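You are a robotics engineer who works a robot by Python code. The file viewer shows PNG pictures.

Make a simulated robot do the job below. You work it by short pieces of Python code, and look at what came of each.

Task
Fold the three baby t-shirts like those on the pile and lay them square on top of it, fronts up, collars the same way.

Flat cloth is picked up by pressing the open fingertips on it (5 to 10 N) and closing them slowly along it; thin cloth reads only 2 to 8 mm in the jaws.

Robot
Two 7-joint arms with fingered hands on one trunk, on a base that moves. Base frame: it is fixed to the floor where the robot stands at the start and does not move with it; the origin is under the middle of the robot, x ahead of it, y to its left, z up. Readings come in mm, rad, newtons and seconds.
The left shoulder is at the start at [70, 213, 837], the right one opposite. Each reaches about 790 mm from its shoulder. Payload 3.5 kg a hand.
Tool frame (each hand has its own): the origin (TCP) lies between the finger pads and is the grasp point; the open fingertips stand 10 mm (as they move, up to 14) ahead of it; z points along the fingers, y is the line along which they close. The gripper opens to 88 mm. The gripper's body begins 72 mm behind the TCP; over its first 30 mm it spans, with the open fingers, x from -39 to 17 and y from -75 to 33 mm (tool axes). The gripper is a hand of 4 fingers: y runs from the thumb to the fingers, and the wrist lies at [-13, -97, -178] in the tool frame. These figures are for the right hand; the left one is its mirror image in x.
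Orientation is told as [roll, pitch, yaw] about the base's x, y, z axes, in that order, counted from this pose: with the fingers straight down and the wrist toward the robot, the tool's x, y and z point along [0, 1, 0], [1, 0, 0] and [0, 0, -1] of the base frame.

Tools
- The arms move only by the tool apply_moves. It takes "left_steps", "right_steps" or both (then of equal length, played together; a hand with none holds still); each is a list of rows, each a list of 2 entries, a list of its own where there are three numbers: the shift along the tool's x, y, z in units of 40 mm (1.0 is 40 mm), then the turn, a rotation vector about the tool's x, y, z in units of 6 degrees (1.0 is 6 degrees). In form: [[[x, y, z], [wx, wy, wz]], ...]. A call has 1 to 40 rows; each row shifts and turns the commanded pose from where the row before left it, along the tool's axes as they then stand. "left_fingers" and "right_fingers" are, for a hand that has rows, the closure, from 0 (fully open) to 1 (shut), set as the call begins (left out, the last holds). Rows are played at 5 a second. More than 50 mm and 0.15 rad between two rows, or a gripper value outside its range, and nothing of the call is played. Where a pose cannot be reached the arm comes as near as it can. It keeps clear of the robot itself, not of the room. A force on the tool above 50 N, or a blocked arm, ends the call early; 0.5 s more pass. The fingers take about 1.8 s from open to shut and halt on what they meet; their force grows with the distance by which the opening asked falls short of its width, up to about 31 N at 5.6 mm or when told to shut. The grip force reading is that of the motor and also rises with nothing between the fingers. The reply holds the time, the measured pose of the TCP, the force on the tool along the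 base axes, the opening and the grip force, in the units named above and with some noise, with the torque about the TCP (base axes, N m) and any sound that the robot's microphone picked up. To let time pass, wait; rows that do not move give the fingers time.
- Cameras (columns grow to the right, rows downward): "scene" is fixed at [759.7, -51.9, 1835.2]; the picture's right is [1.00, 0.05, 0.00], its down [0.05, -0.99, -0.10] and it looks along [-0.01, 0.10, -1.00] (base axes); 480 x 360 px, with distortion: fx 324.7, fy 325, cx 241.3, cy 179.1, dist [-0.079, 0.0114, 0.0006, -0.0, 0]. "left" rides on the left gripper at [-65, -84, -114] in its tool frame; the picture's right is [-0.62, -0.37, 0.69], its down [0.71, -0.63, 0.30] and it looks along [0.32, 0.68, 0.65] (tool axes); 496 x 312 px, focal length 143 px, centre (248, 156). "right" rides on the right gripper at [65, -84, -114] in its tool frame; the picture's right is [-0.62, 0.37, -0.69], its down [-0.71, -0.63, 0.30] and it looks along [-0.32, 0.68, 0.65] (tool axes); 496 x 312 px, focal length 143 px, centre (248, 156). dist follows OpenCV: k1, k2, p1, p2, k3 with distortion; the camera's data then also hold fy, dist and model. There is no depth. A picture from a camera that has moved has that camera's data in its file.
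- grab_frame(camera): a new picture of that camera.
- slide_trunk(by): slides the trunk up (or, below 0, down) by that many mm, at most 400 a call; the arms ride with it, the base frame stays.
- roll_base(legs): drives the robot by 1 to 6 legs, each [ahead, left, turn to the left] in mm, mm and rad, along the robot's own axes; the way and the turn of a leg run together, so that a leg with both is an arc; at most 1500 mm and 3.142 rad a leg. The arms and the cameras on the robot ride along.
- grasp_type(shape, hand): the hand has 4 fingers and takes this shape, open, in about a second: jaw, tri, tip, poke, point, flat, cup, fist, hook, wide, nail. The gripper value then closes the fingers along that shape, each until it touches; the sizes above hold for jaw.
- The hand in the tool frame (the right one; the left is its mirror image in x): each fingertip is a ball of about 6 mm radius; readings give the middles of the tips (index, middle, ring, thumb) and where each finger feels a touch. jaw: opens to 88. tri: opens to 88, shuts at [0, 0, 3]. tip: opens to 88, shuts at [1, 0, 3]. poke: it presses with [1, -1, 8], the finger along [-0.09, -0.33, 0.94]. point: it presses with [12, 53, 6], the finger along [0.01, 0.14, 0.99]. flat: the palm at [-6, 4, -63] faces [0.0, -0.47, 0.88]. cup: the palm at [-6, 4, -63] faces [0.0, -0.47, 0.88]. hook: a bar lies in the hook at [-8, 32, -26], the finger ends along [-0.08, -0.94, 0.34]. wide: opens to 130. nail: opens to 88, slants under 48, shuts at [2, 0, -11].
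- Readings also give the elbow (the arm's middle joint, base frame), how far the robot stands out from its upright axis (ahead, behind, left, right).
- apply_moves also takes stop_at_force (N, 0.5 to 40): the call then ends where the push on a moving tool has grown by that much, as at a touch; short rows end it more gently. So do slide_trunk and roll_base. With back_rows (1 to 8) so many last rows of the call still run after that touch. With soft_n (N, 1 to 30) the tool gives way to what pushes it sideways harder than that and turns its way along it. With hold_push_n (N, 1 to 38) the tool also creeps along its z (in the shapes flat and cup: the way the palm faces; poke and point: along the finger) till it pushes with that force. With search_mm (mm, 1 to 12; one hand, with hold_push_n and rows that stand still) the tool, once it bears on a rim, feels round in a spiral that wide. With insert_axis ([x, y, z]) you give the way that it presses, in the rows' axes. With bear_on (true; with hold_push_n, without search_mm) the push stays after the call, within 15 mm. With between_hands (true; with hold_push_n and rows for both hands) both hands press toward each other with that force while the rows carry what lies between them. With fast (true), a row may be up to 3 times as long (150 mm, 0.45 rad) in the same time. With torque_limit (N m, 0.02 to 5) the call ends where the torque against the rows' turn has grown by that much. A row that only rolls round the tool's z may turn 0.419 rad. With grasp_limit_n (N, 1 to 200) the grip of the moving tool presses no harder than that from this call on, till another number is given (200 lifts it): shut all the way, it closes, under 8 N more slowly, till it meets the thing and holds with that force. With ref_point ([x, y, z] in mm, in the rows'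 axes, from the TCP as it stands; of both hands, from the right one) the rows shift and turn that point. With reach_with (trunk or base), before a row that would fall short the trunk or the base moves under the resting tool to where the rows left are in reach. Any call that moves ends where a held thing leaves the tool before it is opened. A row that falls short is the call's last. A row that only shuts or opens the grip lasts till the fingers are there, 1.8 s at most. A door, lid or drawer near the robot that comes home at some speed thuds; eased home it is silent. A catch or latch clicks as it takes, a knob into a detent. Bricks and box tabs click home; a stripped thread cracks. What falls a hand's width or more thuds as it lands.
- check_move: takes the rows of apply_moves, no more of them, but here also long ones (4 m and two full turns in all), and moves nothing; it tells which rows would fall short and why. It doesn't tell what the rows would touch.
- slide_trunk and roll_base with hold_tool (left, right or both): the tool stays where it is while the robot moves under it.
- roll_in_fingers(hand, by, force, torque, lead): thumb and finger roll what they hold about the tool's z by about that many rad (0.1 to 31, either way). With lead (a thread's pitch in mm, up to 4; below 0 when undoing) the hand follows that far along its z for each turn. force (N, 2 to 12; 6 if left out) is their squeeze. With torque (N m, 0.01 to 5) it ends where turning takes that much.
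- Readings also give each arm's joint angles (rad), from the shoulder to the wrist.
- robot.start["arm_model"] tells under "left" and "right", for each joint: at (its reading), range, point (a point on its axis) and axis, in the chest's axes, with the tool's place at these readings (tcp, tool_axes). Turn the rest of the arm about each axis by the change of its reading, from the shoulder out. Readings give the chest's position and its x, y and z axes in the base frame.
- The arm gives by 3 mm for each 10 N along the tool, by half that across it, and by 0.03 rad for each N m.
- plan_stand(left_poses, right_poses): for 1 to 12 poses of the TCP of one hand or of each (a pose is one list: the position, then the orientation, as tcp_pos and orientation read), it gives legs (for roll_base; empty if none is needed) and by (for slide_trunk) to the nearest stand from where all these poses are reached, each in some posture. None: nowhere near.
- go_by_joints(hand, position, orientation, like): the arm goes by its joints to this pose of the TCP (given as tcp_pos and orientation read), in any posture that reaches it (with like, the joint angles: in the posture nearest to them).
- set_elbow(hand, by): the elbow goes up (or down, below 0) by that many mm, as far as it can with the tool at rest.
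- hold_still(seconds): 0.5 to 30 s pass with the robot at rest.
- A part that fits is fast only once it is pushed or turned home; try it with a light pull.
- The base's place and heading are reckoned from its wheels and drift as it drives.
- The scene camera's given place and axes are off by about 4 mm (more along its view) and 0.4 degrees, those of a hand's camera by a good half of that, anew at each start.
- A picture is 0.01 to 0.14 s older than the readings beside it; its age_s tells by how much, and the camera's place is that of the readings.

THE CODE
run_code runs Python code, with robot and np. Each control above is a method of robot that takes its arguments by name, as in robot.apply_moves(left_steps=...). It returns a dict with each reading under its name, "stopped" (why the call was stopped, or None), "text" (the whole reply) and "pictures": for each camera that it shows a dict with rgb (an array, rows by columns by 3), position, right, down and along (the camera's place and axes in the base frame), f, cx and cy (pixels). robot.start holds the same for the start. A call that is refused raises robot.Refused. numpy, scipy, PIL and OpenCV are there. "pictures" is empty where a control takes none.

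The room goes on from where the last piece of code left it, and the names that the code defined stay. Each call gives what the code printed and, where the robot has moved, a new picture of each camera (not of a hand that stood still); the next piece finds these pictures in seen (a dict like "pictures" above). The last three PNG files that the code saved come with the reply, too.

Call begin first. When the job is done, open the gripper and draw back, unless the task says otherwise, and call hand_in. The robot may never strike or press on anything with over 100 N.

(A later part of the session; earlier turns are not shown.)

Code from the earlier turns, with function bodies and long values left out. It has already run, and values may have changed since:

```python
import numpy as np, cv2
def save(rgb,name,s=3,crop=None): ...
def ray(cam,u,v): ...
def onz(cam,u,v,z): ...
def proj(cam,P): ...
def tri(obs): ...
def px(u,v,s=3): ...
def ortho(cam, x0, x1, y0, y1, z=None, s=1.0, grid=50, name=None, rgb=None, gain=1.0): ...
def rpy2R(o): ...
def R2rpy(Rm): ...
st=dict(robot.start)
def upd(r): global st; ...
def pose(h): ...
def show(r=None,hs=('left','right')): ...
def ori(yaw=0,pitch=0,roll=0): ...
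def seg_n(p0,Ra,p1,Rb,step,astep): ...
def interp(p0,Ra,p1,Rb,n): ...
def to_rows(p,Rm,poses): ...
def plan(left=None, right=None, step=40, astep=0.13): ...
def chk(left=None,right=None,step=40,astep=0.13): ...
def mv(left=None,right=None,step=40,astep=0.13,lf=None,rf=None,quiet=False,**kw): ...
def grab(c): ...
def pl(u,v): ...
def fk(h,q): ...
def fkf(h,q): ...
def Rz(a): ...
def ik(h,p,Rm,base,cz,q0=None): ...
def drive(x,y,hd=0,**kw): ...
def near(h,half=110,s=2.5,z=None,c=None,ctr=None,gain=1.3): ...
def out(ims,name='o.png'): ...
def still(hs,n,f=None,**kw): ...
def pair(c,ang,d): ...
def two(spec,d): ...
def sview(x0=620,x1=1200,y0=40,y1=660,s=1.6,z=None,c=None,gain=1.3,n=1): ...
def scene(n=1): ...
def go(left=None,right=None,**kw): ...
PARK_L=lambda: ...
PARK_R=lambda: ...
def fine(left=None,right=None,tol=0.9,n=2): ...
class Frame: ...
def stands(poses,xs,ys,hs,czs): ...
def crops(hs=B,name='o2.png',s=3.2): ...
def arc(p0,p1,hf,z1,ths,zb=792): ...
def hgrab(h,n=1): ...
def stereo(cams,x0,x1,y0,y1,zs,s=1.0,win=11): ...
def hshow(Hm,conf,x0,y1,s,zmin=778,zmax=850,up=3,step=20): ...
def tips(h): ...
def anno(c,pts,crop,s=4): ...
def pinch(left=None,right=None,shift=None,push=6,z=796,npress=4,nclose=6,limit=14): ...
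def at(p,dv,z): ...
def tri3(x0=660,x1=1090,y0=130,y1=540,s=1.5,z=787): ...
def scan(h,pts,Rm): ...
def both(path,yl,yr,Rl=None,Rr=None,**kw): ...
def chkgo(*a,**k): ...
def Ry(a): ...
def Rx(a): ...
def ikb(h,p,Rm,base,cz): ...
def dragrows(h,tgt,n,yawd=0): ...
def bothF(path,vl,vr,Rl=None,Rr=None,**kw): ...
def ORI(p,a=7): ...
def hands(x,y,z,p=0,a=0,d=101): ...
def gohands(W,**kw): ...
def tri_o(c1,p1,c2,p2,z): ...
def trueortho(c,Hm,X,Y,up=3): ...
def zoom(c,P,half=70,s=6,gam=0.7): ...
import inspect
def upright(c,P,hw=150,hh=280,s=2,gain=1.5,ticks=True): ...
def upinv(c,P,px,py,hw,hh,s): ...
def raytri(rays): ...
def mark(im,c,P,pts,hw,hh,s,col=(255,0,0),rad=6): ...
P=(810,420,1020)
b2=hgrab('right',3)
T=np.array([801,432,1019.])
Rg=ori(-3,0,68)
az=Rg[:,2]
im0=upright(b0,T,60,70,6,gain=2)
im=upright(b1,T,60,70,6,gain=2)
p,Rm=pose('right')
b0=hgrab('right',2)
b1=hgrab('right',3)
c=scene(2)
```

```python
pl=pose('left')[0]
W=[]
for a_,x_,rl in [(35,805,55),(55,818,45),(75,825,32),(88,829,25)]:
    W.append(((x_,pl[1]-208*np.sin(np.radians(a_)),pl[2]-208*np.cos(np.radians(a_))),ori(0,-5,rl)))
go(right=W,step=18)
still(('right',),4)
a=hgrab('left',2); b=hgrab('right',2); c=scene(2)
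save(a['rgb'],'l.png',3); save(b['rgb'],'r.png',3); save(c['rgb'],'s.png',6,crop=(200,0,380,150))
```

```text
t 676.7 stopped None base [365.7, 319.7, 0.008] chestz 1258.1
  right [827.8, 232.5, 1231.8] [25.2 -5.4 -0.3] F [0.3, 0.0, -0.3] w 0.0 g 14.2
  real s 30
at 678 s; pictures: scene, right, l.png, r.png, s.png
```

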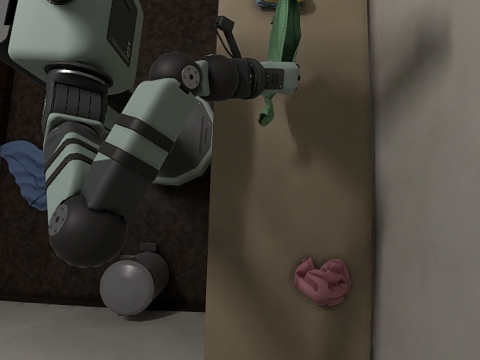

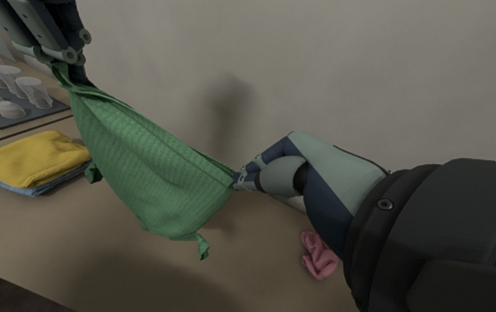

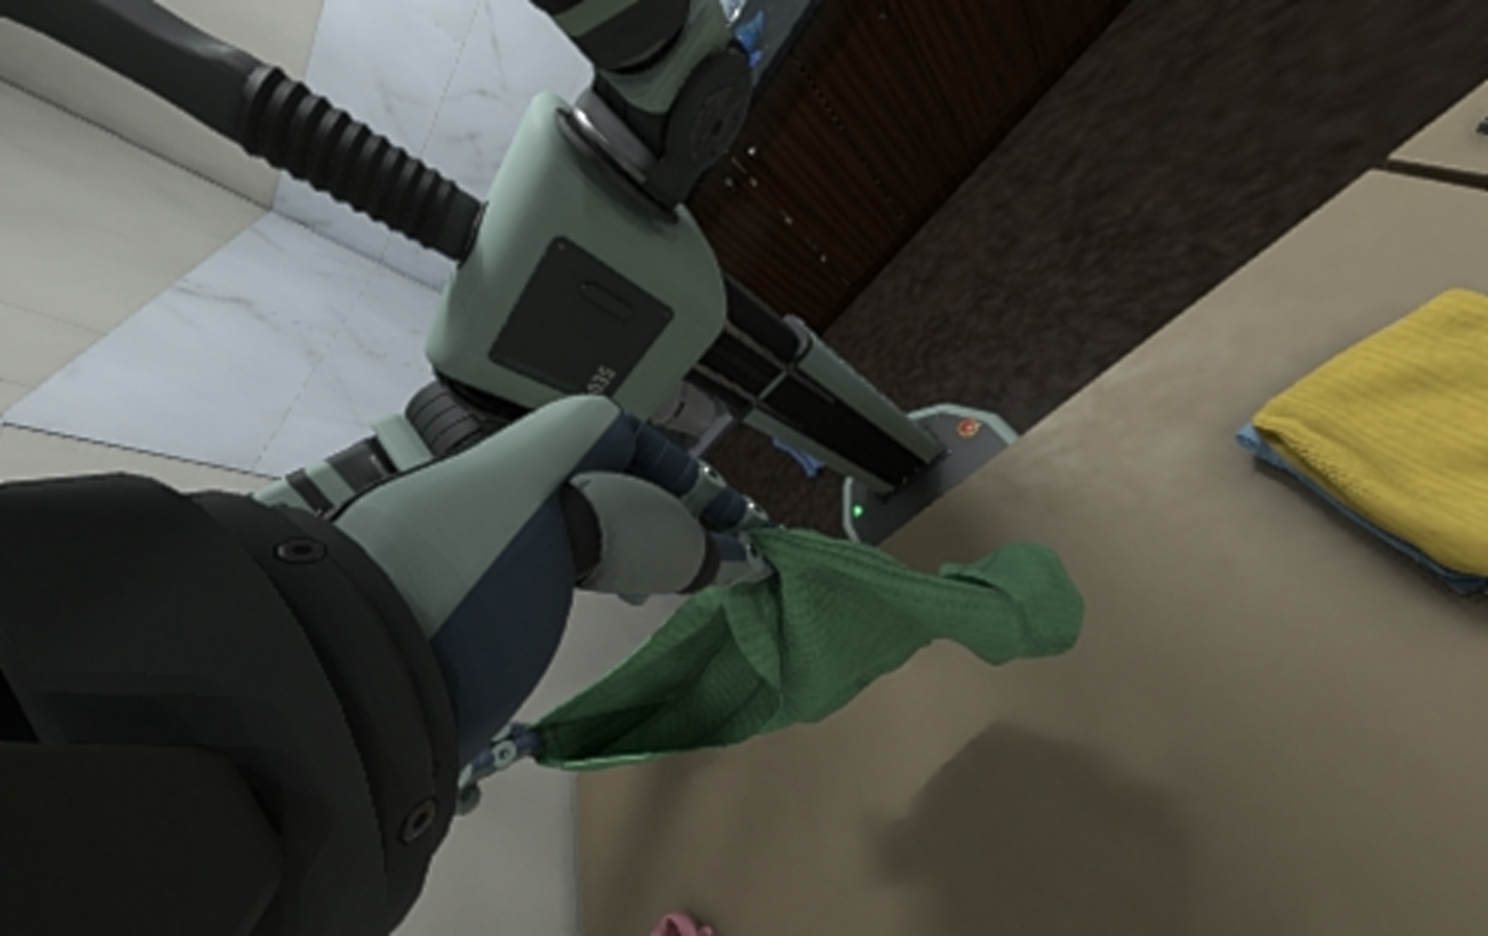

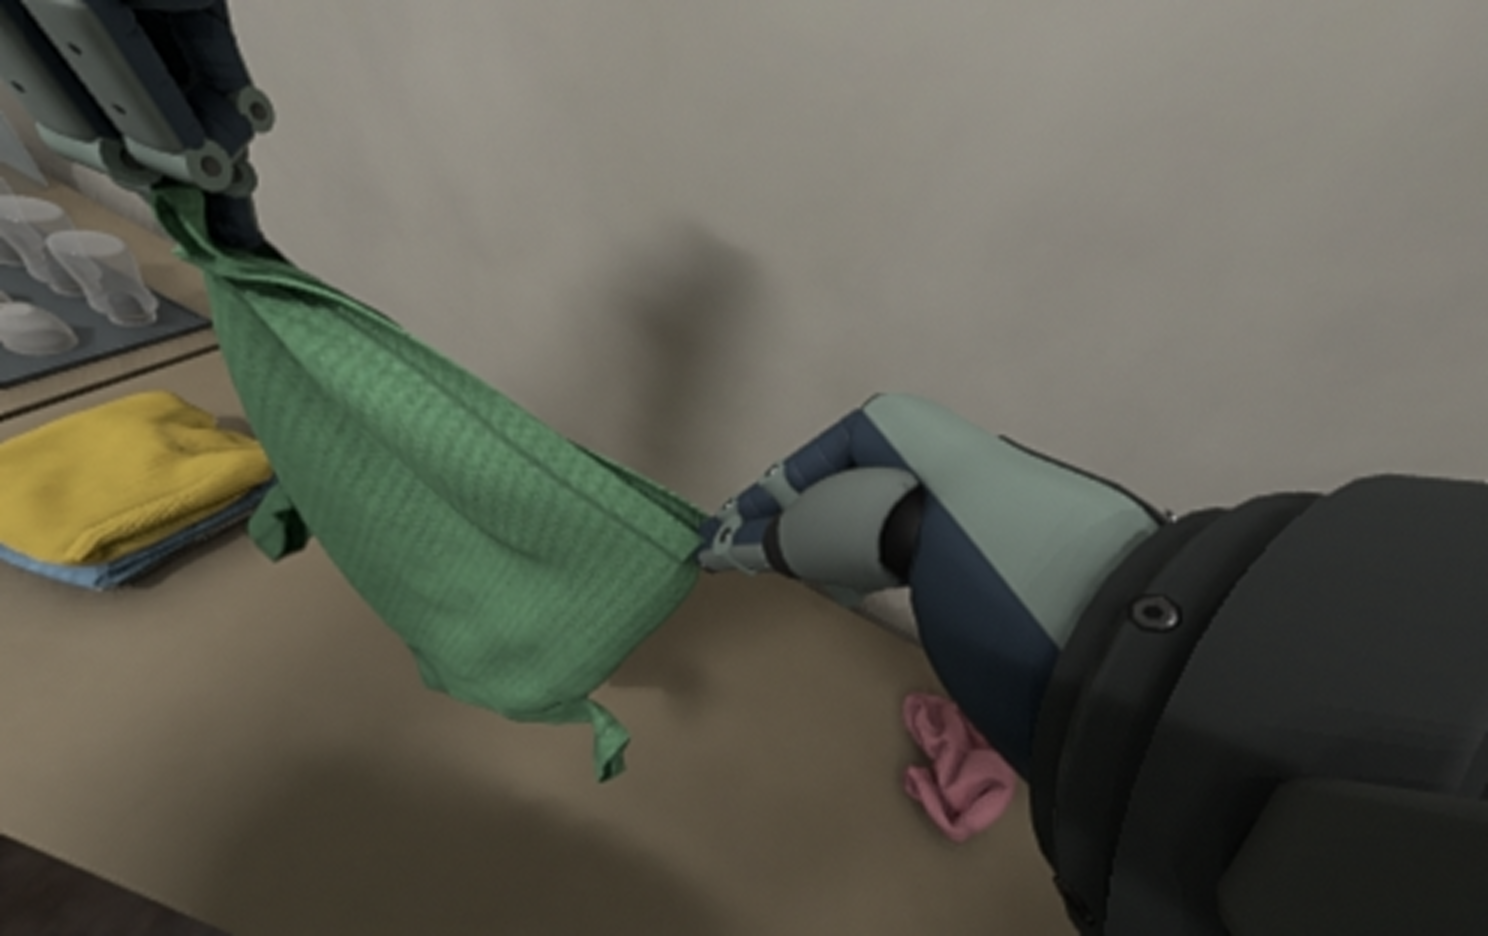

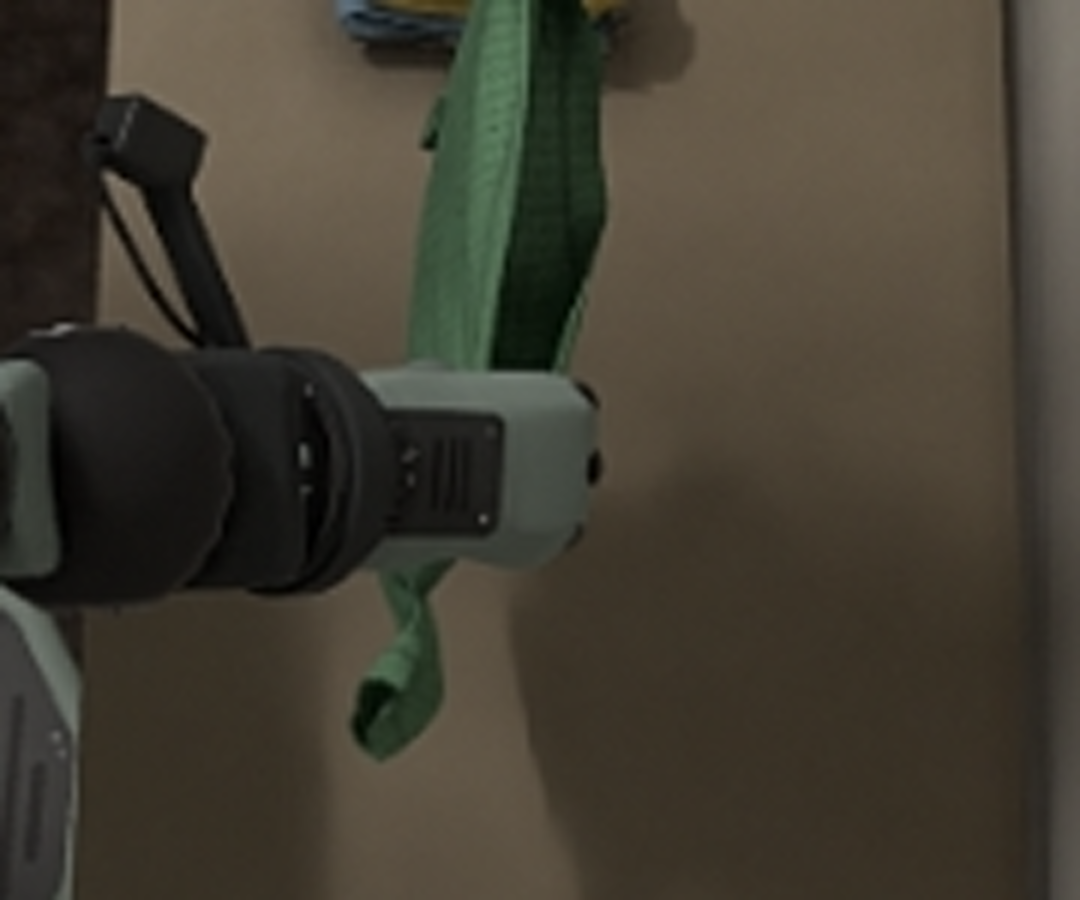

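```python
go(left=[((812,458,1238),ori(-165,0,0)),((811,460,1238),ori(-140,-5,-5)),((812,460,1238),ori(-112,-10,-12)),((815,455,1238),ori(-95,-10,-15))],
   right=[((812,246,1236),ori(0,-5,25)),((811,246,1238),ori(3,-5,25)),((812,246,1238),ori(6,-8,25)),((815,241,1238),ori(10,-10,25))],astep=0.08,step=20)
a=hgrab('left',2); b=hgrab('right',2)
save(a['rgb'],'l.png',3); save(b['rgb'],'r.png',3)
```

```text
t 683.3 stopped None base [365.7, 319.7, 0.008] chestz 1255.6
  left [815.2, 455.9, 1238.1] [-15.2 -10.1 -94.9] F [0.3, -1.1, 0.4] w 0.0 g 14.1
  right [814.7, 240.1, 1238.1] [24.8 -9.7 10.1] F [-0.2, -0.1, -0.3] w 0.0 g 13.8
  real s 33
at 684 s; pictures: scene, right, left, l.png, r.png
```

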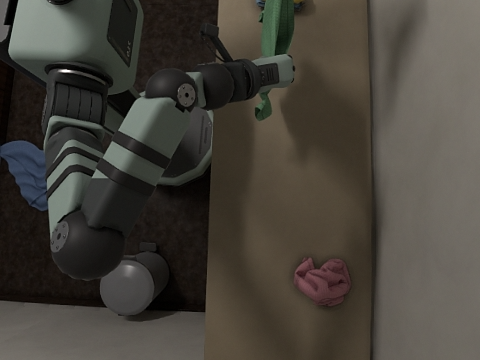

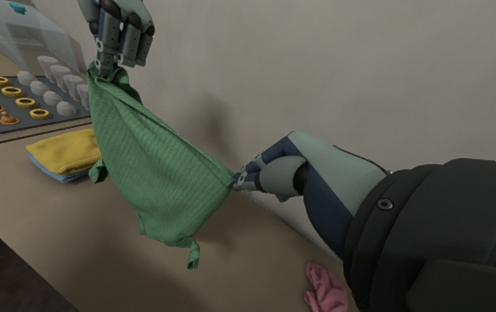

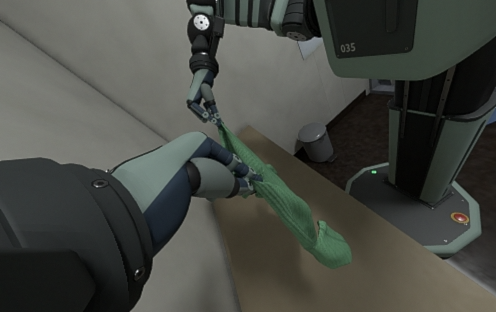

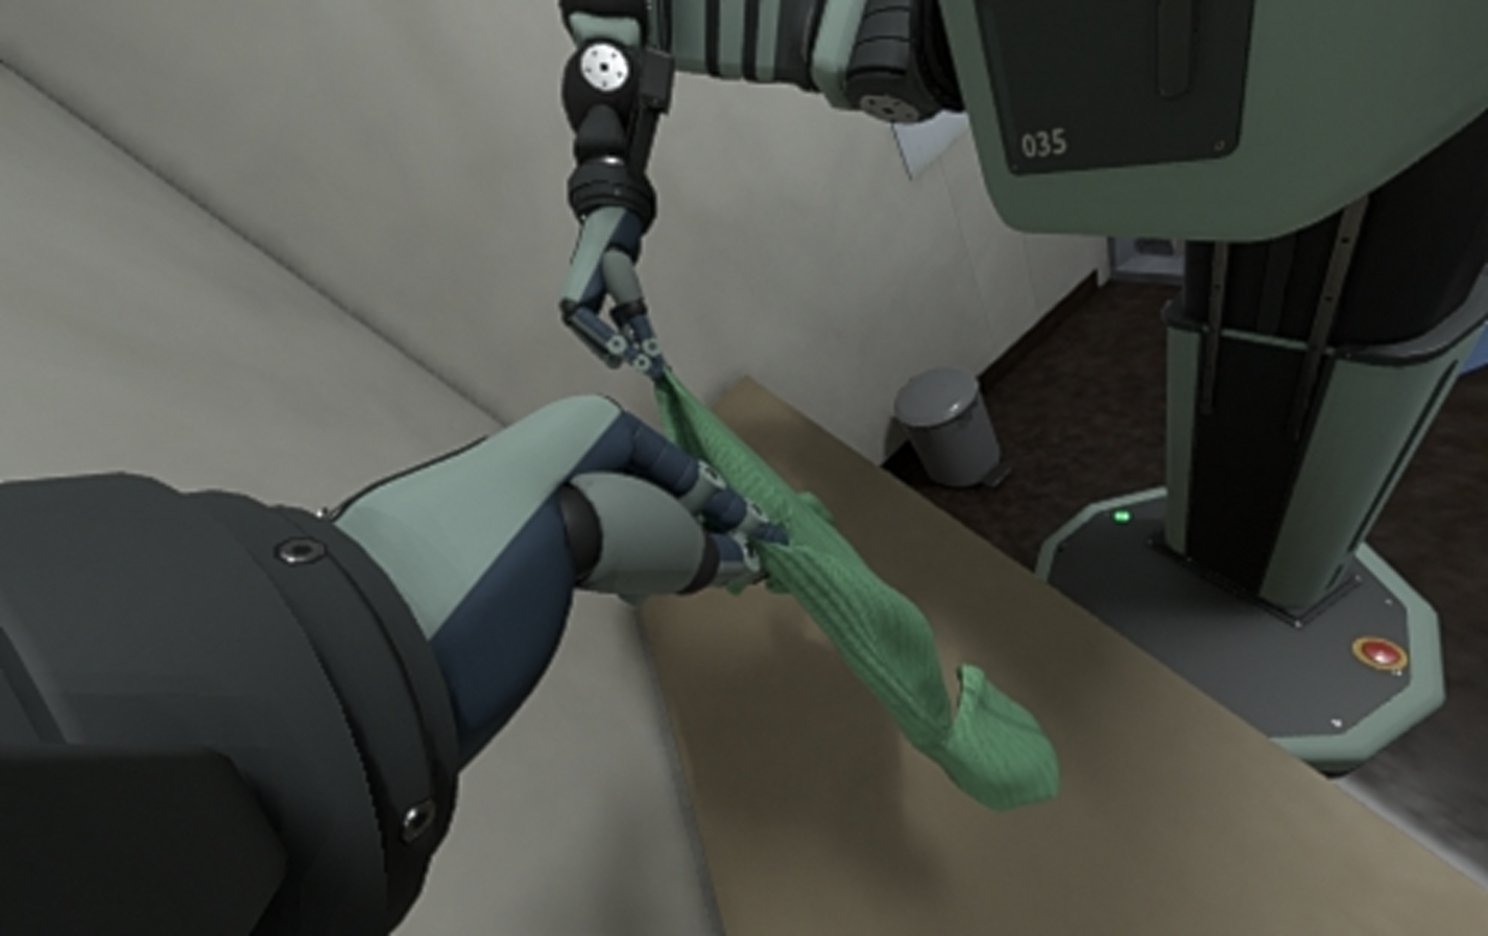

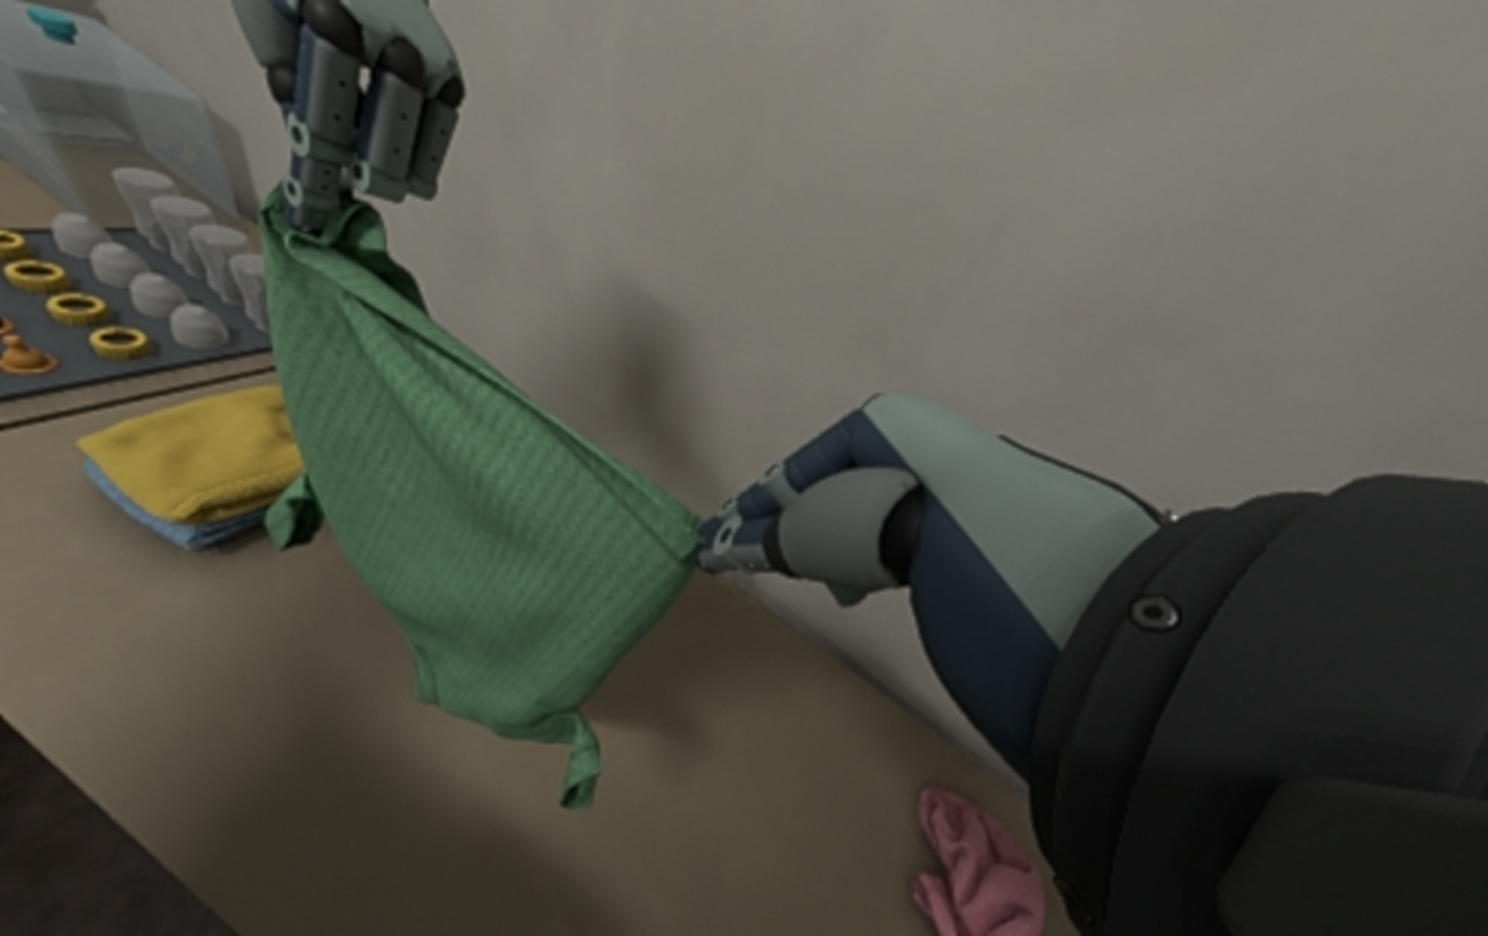

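```python
RLh=ori(-95,-10,-15); RRh=ori(10,-10,25)
go(left=[((812,452,1238),RLh)],right=[((812,241,1238),RRh)],step=10,quiet=True)
drive(180,300,0)
upd(robot.slide_trunk(by=-200)); show()
yl=pose('left')[0][1]; yr=pose('right')[0][1]
path=[(630,960),(690,875),(785,830)]
print(chk(left=[([x,yl,z],RLh) for x,z in path],right=[([x,yr,z],RRh) for x,z in path])['text'][:400])
```

```text
base [176.4, 299.4, 0.005] None
t 689.9 stopped None base [176.6, 299.4, 0.005] chestz 1059.9
  left [624.5, 433.5, 1038.6] [-14.8 -10.  -95.2] F [0.5, 0.4, -0.7] w 0.0 g 14.5
  right [624.1, 221.0, 1038.5] [ 24.8 -10.1  10. ] F [0.2, 0.4, 0.4] w 0.0 g 14.4
left hand would fall short: row 8 (row 8: the arm is stretched; short by 21.0 mm and 0.0 rad; no clear posture reaches the last pose from here; it does with the base 100.0 mm ahead and 0.0 to the left; it does with the tool turned by [0.332, -0.419, -0.035] rad about the base axes; with reach_with the robot looks for a place from which the rows are in reach)
left fingertips at the last pose, as no
at 690 s; pictures: scene, right, left
```

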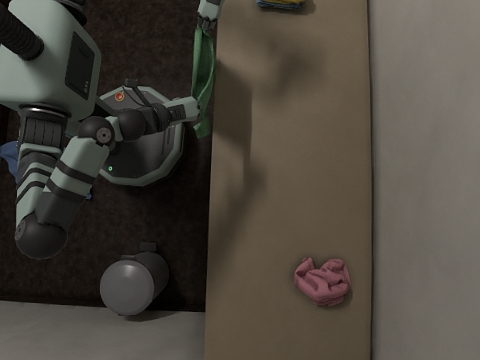

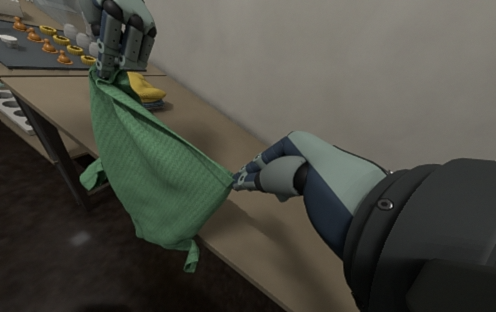

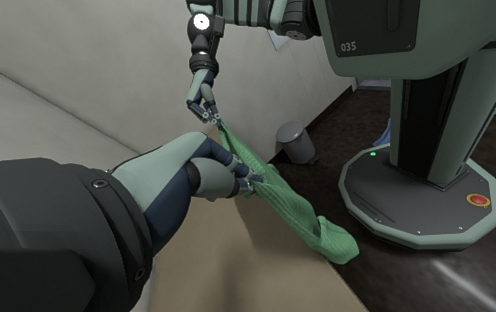

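```python
yl=433; yr=222
R2=ori(-92,-10,10)
L=[([630,yl,960],RLh),([690,yl,875],ori(-95,-10,-3)),([780,yl,830],R2)]
Rr_=[([630,yr,960],RRh),([690,yr,875],RRh),([780,yr,830],ori(10,-10,20))]
go(left=L,right=Rr_,step=20)
c=scene(2); save(c['rgb'],'s.png',6,crop=(160,0,380,170))
```

```text
t 696.5 stopped None base [176.6, 299.4, 0.005] chestz 1058.7
  left [780.7, 432.7, 828.8] [  9.9 -10.3 -92. ] F [-0.6, 0.3, -0.5] w 0.0 g 14.5
  right [780.7, 221.9, 828.4] [ 20.  -10.2   9.8] F [-0.7, 0.2, 0.0] w 0.0 g 14.5
  real s 26
at 697 s; pictures: scene, right, left, s.png
```

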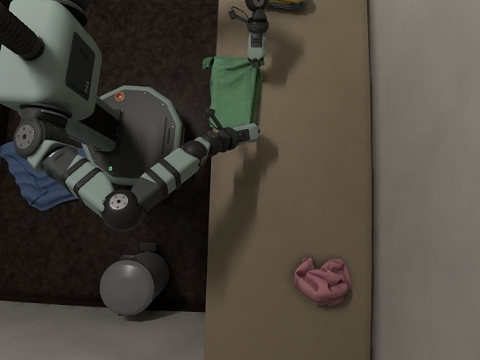

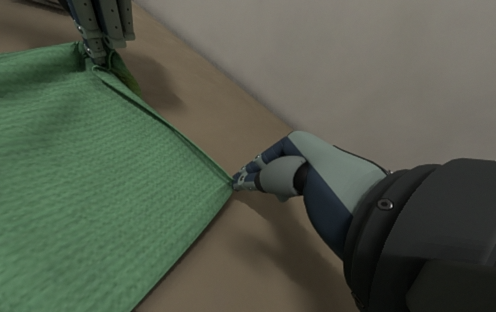

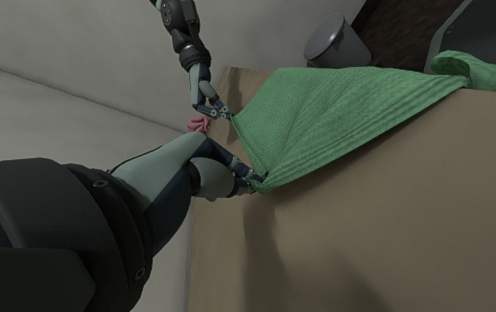

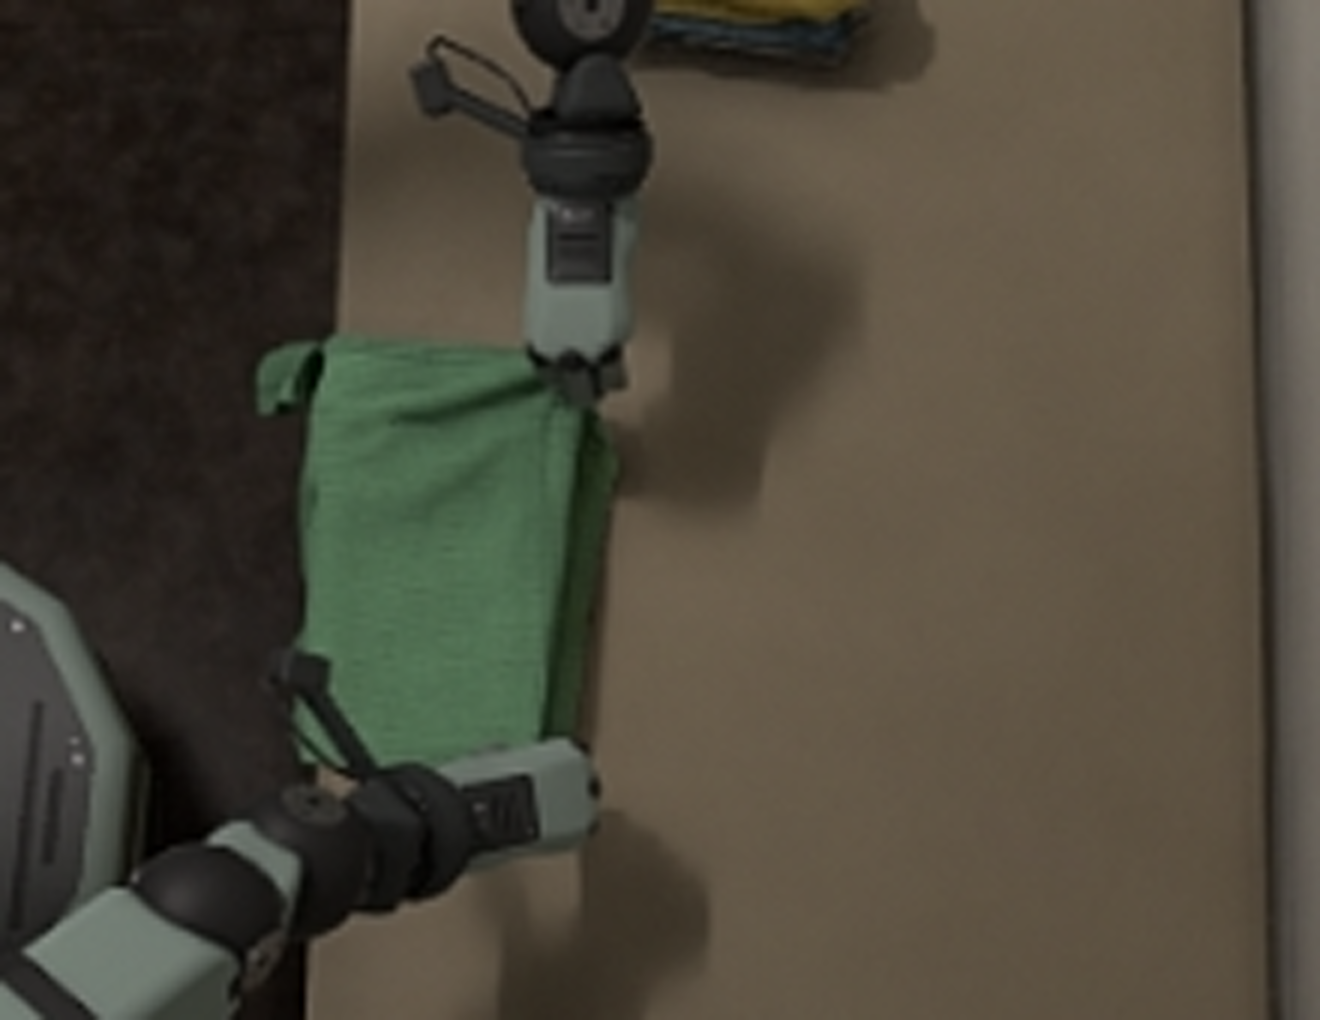

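```python
drive(412,300,0); show()
out([sview(620,1200,40,620,s=1.8,n=2)])
a=hgrab('left',2); b=hgrab('right',2)
save(a['rgb'],'l.png',3); save(b['rgb'],'r.png',3)
```

```text
base [417.8, 296.9, 0.004] None
t 700.2 stopped None base [417.8, 296.9, 0.004] chestz 1057.9
  left [1017.2, 431.2, 829.4] [  9.9 -10.3 -92. ] F [-0.6, -0.1, 0.2] w 0.0 g 14.2
  right [1015.4, 223.1, 828.6] [ 20.2 -10.    9.9] F [-0.2, -0.5, -0.3] w 0.0 g 14.2
at 700 s; pictures: scene, right, left, o.png, l.png, r.png
```

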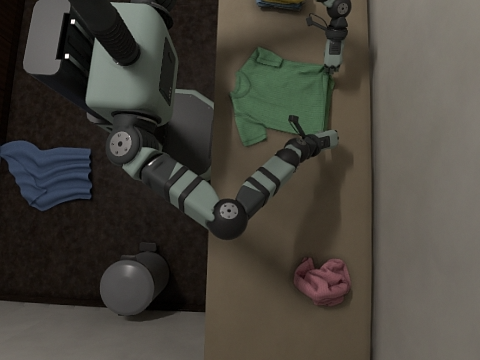

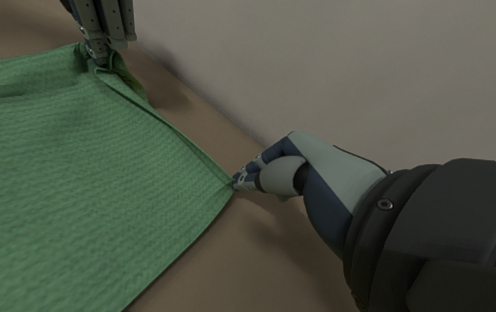

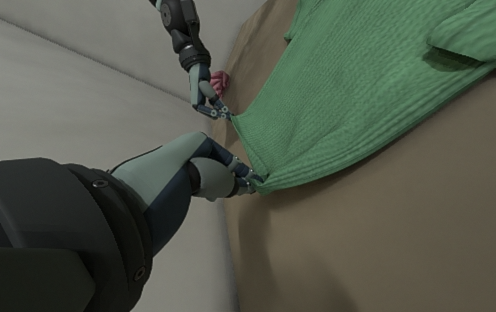

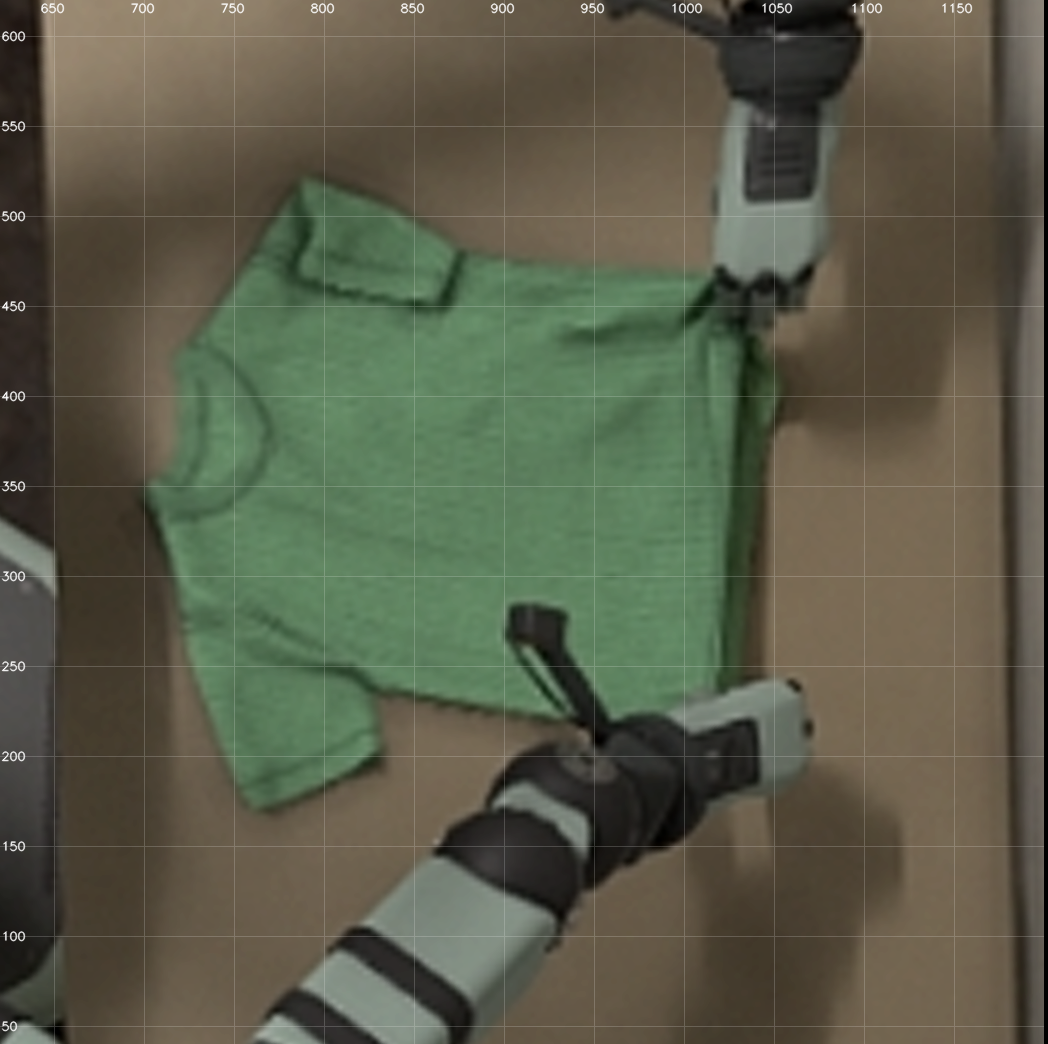

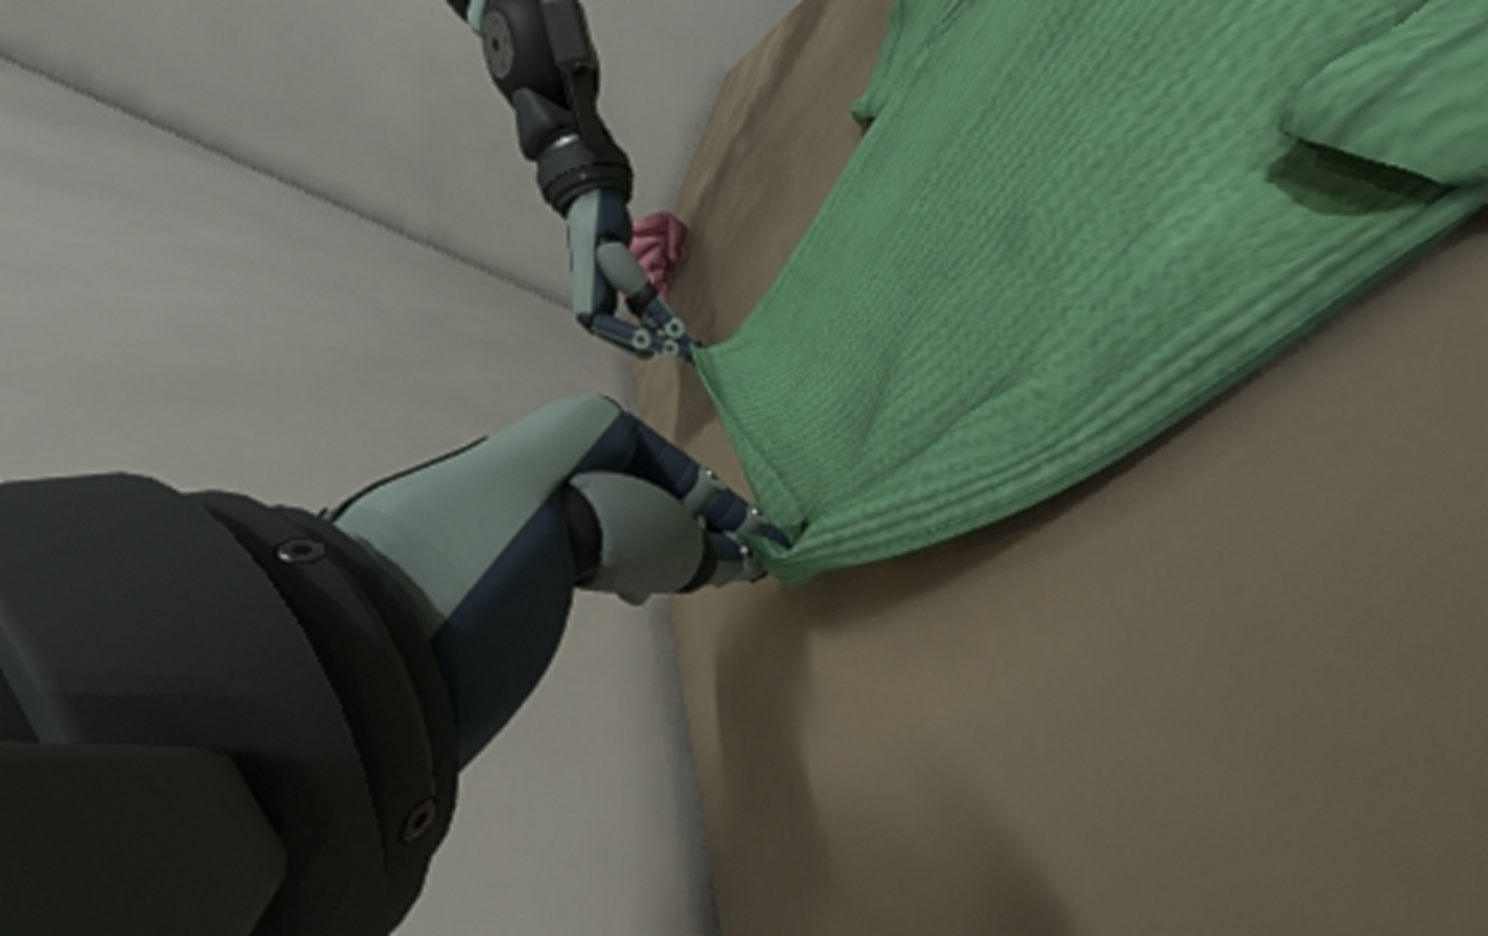

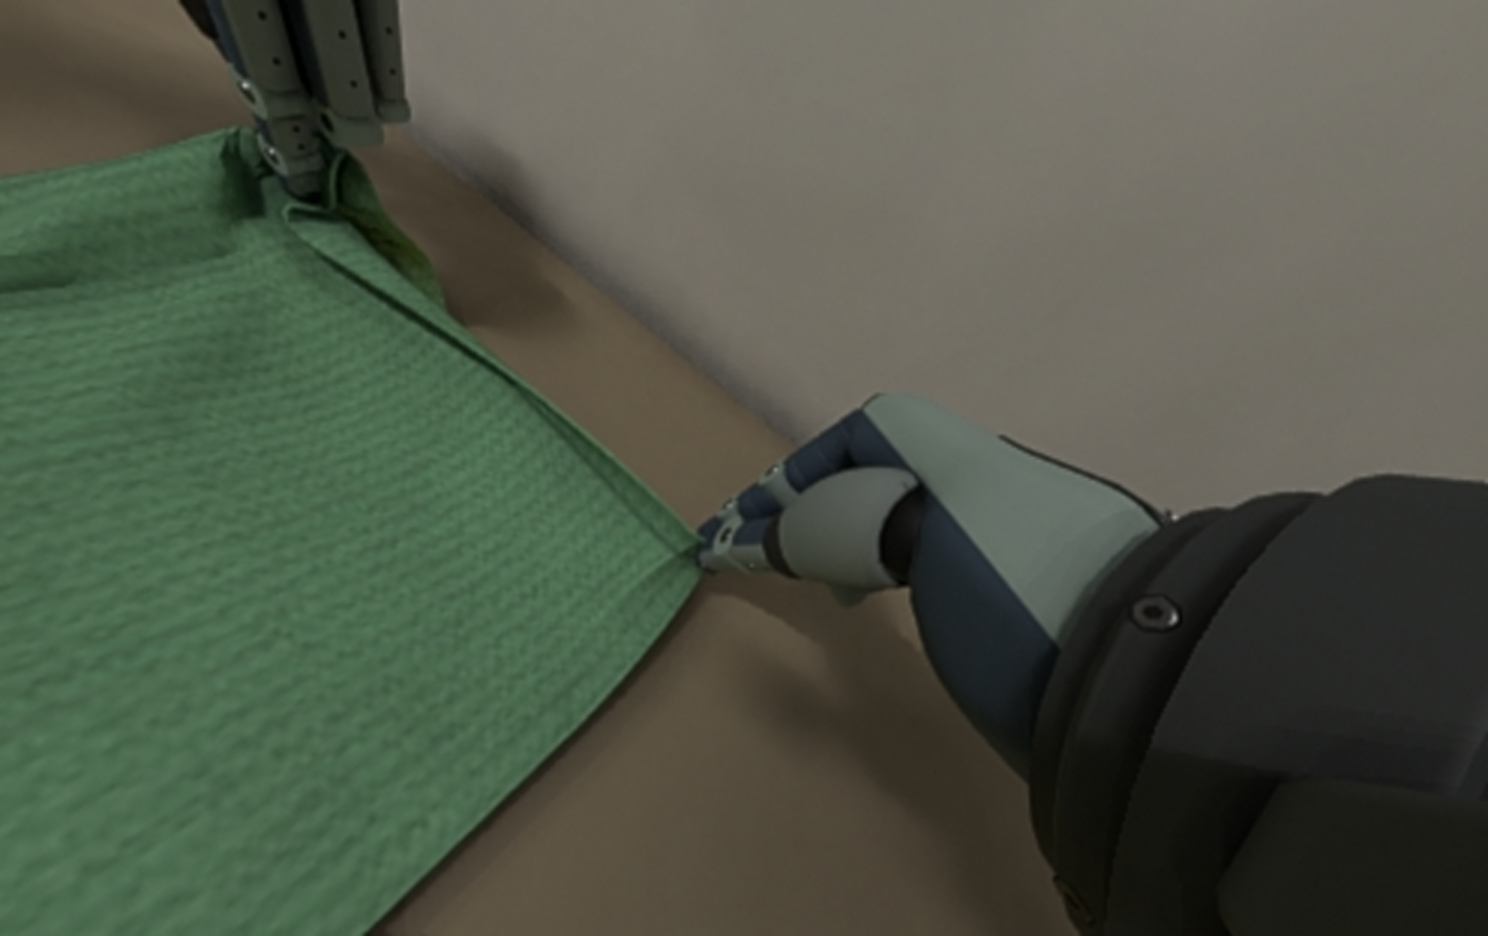

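```python
go(left=[((1019,433,812),ori(-92,-5,10)),((1020,434,799),ori(-92,0,10))],right=[((1018,222,812),ori(10,-5,15)),((1019,221,798),ori(10,0,10))],step=10)
still(('left','right'),7,f=0.62)
go(left=[((1021,436,815),ori(-92,0,10)),((1020,440,860),ori(-92,0,10))],right=[((1022,217,812),ori(10,0,10)),((1024,212,860),ori(10,0,10))],step=12)
out([tri3(660,1090,130,560,1.5)])
```

```text
t 701.4 stopped None base [417.8, 296.9, 0.004] chestz 1057.2
  left [1020.8, 434.8, 798.5] [ 10.4   0.  -92.2] F [-0.4, -0.1, -0.1] w 0.0 g 14.0
  right [1019.1, 219.9, 798.9] [ 9.9  0.1 10. ] F [-0.3, -0.5, -0.5] w 0.0 g 14.2
  real s 19
t 705.5 stopped None base [417.8, 296.9, 0.004] chestz 1057.2
  left [1019.0, 439.4, 859.8] [  9.6  -0.1 -92.2] F [-0.6, -0.3, 0.2] w 34.5 g 0.1
  right [1023.8, 212.1, 859.5] [ 9.9  0.  10. ] F [0.1, 0.4, 0.4] w 34.3 g 0.1
  real s 12
Traceback (most recent call last):
  File "code142", line 5, in <module>
    out([tri3(660,1090,130,560,1.5)])
    ~~~^^^^^^^^^^^^^^^^^^^^^^^^^^^^^^
  File "code14", line 11, in out
    H=max(i.shape[0] for i in ims)
  File "code14", line 11, in <genexpr>
    H=max(i.shape[0] for i in ims)
          ^^^^^^^
AttributeError: 'NoneType' object has no attribute 'shape'
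at 705 s; pictures: scene, right, left, o.png
```

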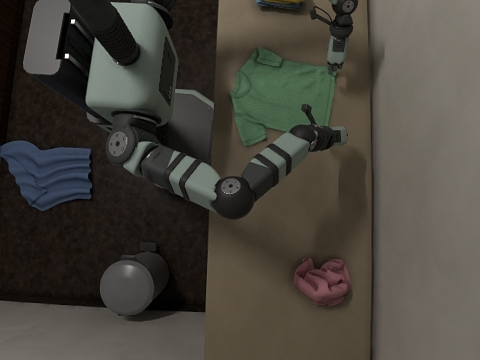

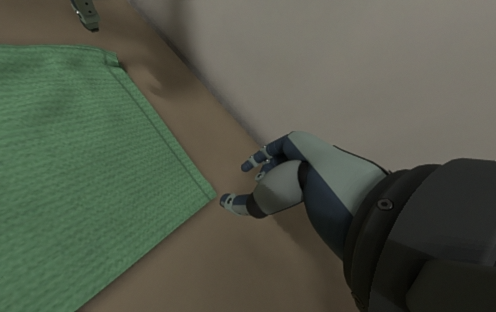

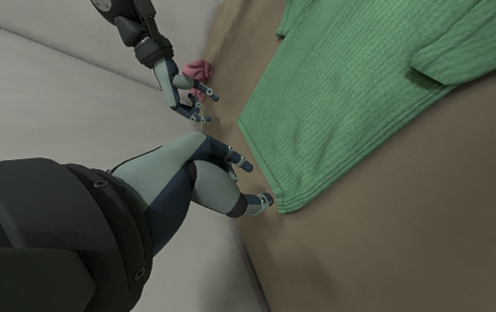

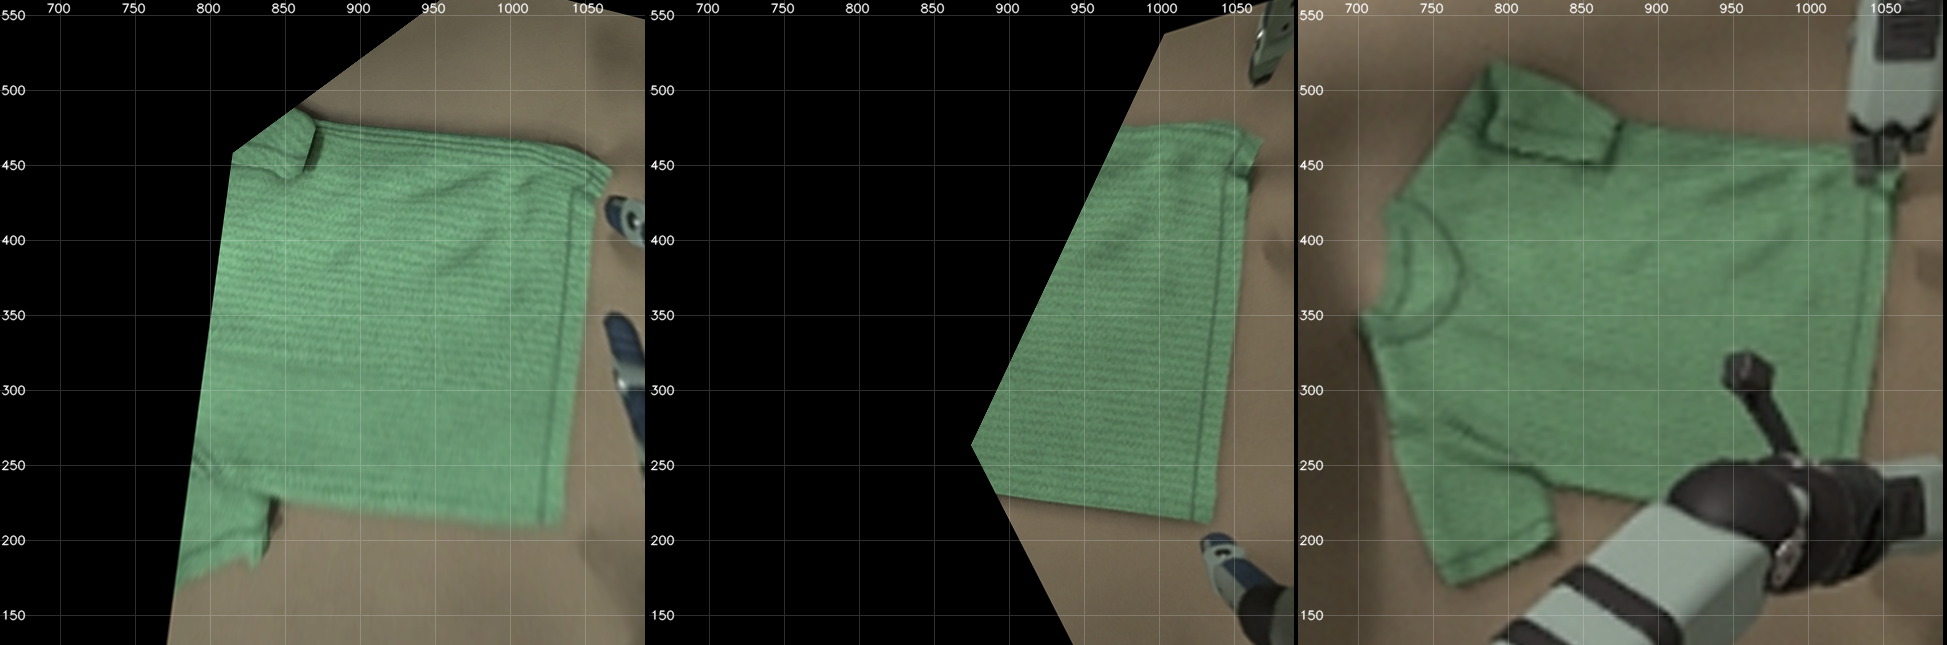

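```python
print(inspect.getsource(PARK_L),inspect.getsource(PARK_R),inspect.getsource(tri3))
go(left=[((960,470,930),ori(-80,0,0)),((880,470,930),ori(-75,15,0))],right=[((960,200,930),ori(40,0,0)),((880,220,930),ori(70,15,0))])
tri3(680,1090,140,550,1.55)
```

```text
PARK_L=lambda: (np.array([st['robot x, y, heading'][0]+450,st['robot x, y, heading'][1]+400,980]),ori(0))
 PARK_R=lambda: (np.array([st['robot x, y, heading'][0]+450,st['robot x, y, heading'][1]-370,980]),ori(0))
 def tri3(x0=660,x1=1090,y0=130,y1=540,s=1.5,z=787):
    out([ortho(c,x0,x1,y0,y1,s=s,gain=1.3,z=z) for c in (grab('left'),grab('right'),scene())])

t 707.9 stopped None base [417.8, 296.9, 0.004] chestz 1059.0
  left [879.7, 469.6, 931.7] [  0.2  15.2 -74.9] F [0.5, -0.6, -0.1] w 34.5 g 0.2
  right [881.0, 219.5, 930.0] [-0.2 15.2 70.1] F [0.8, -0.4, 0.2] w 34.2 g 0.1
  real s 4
at 708 s; pictures: scene, right, left, o.png
```

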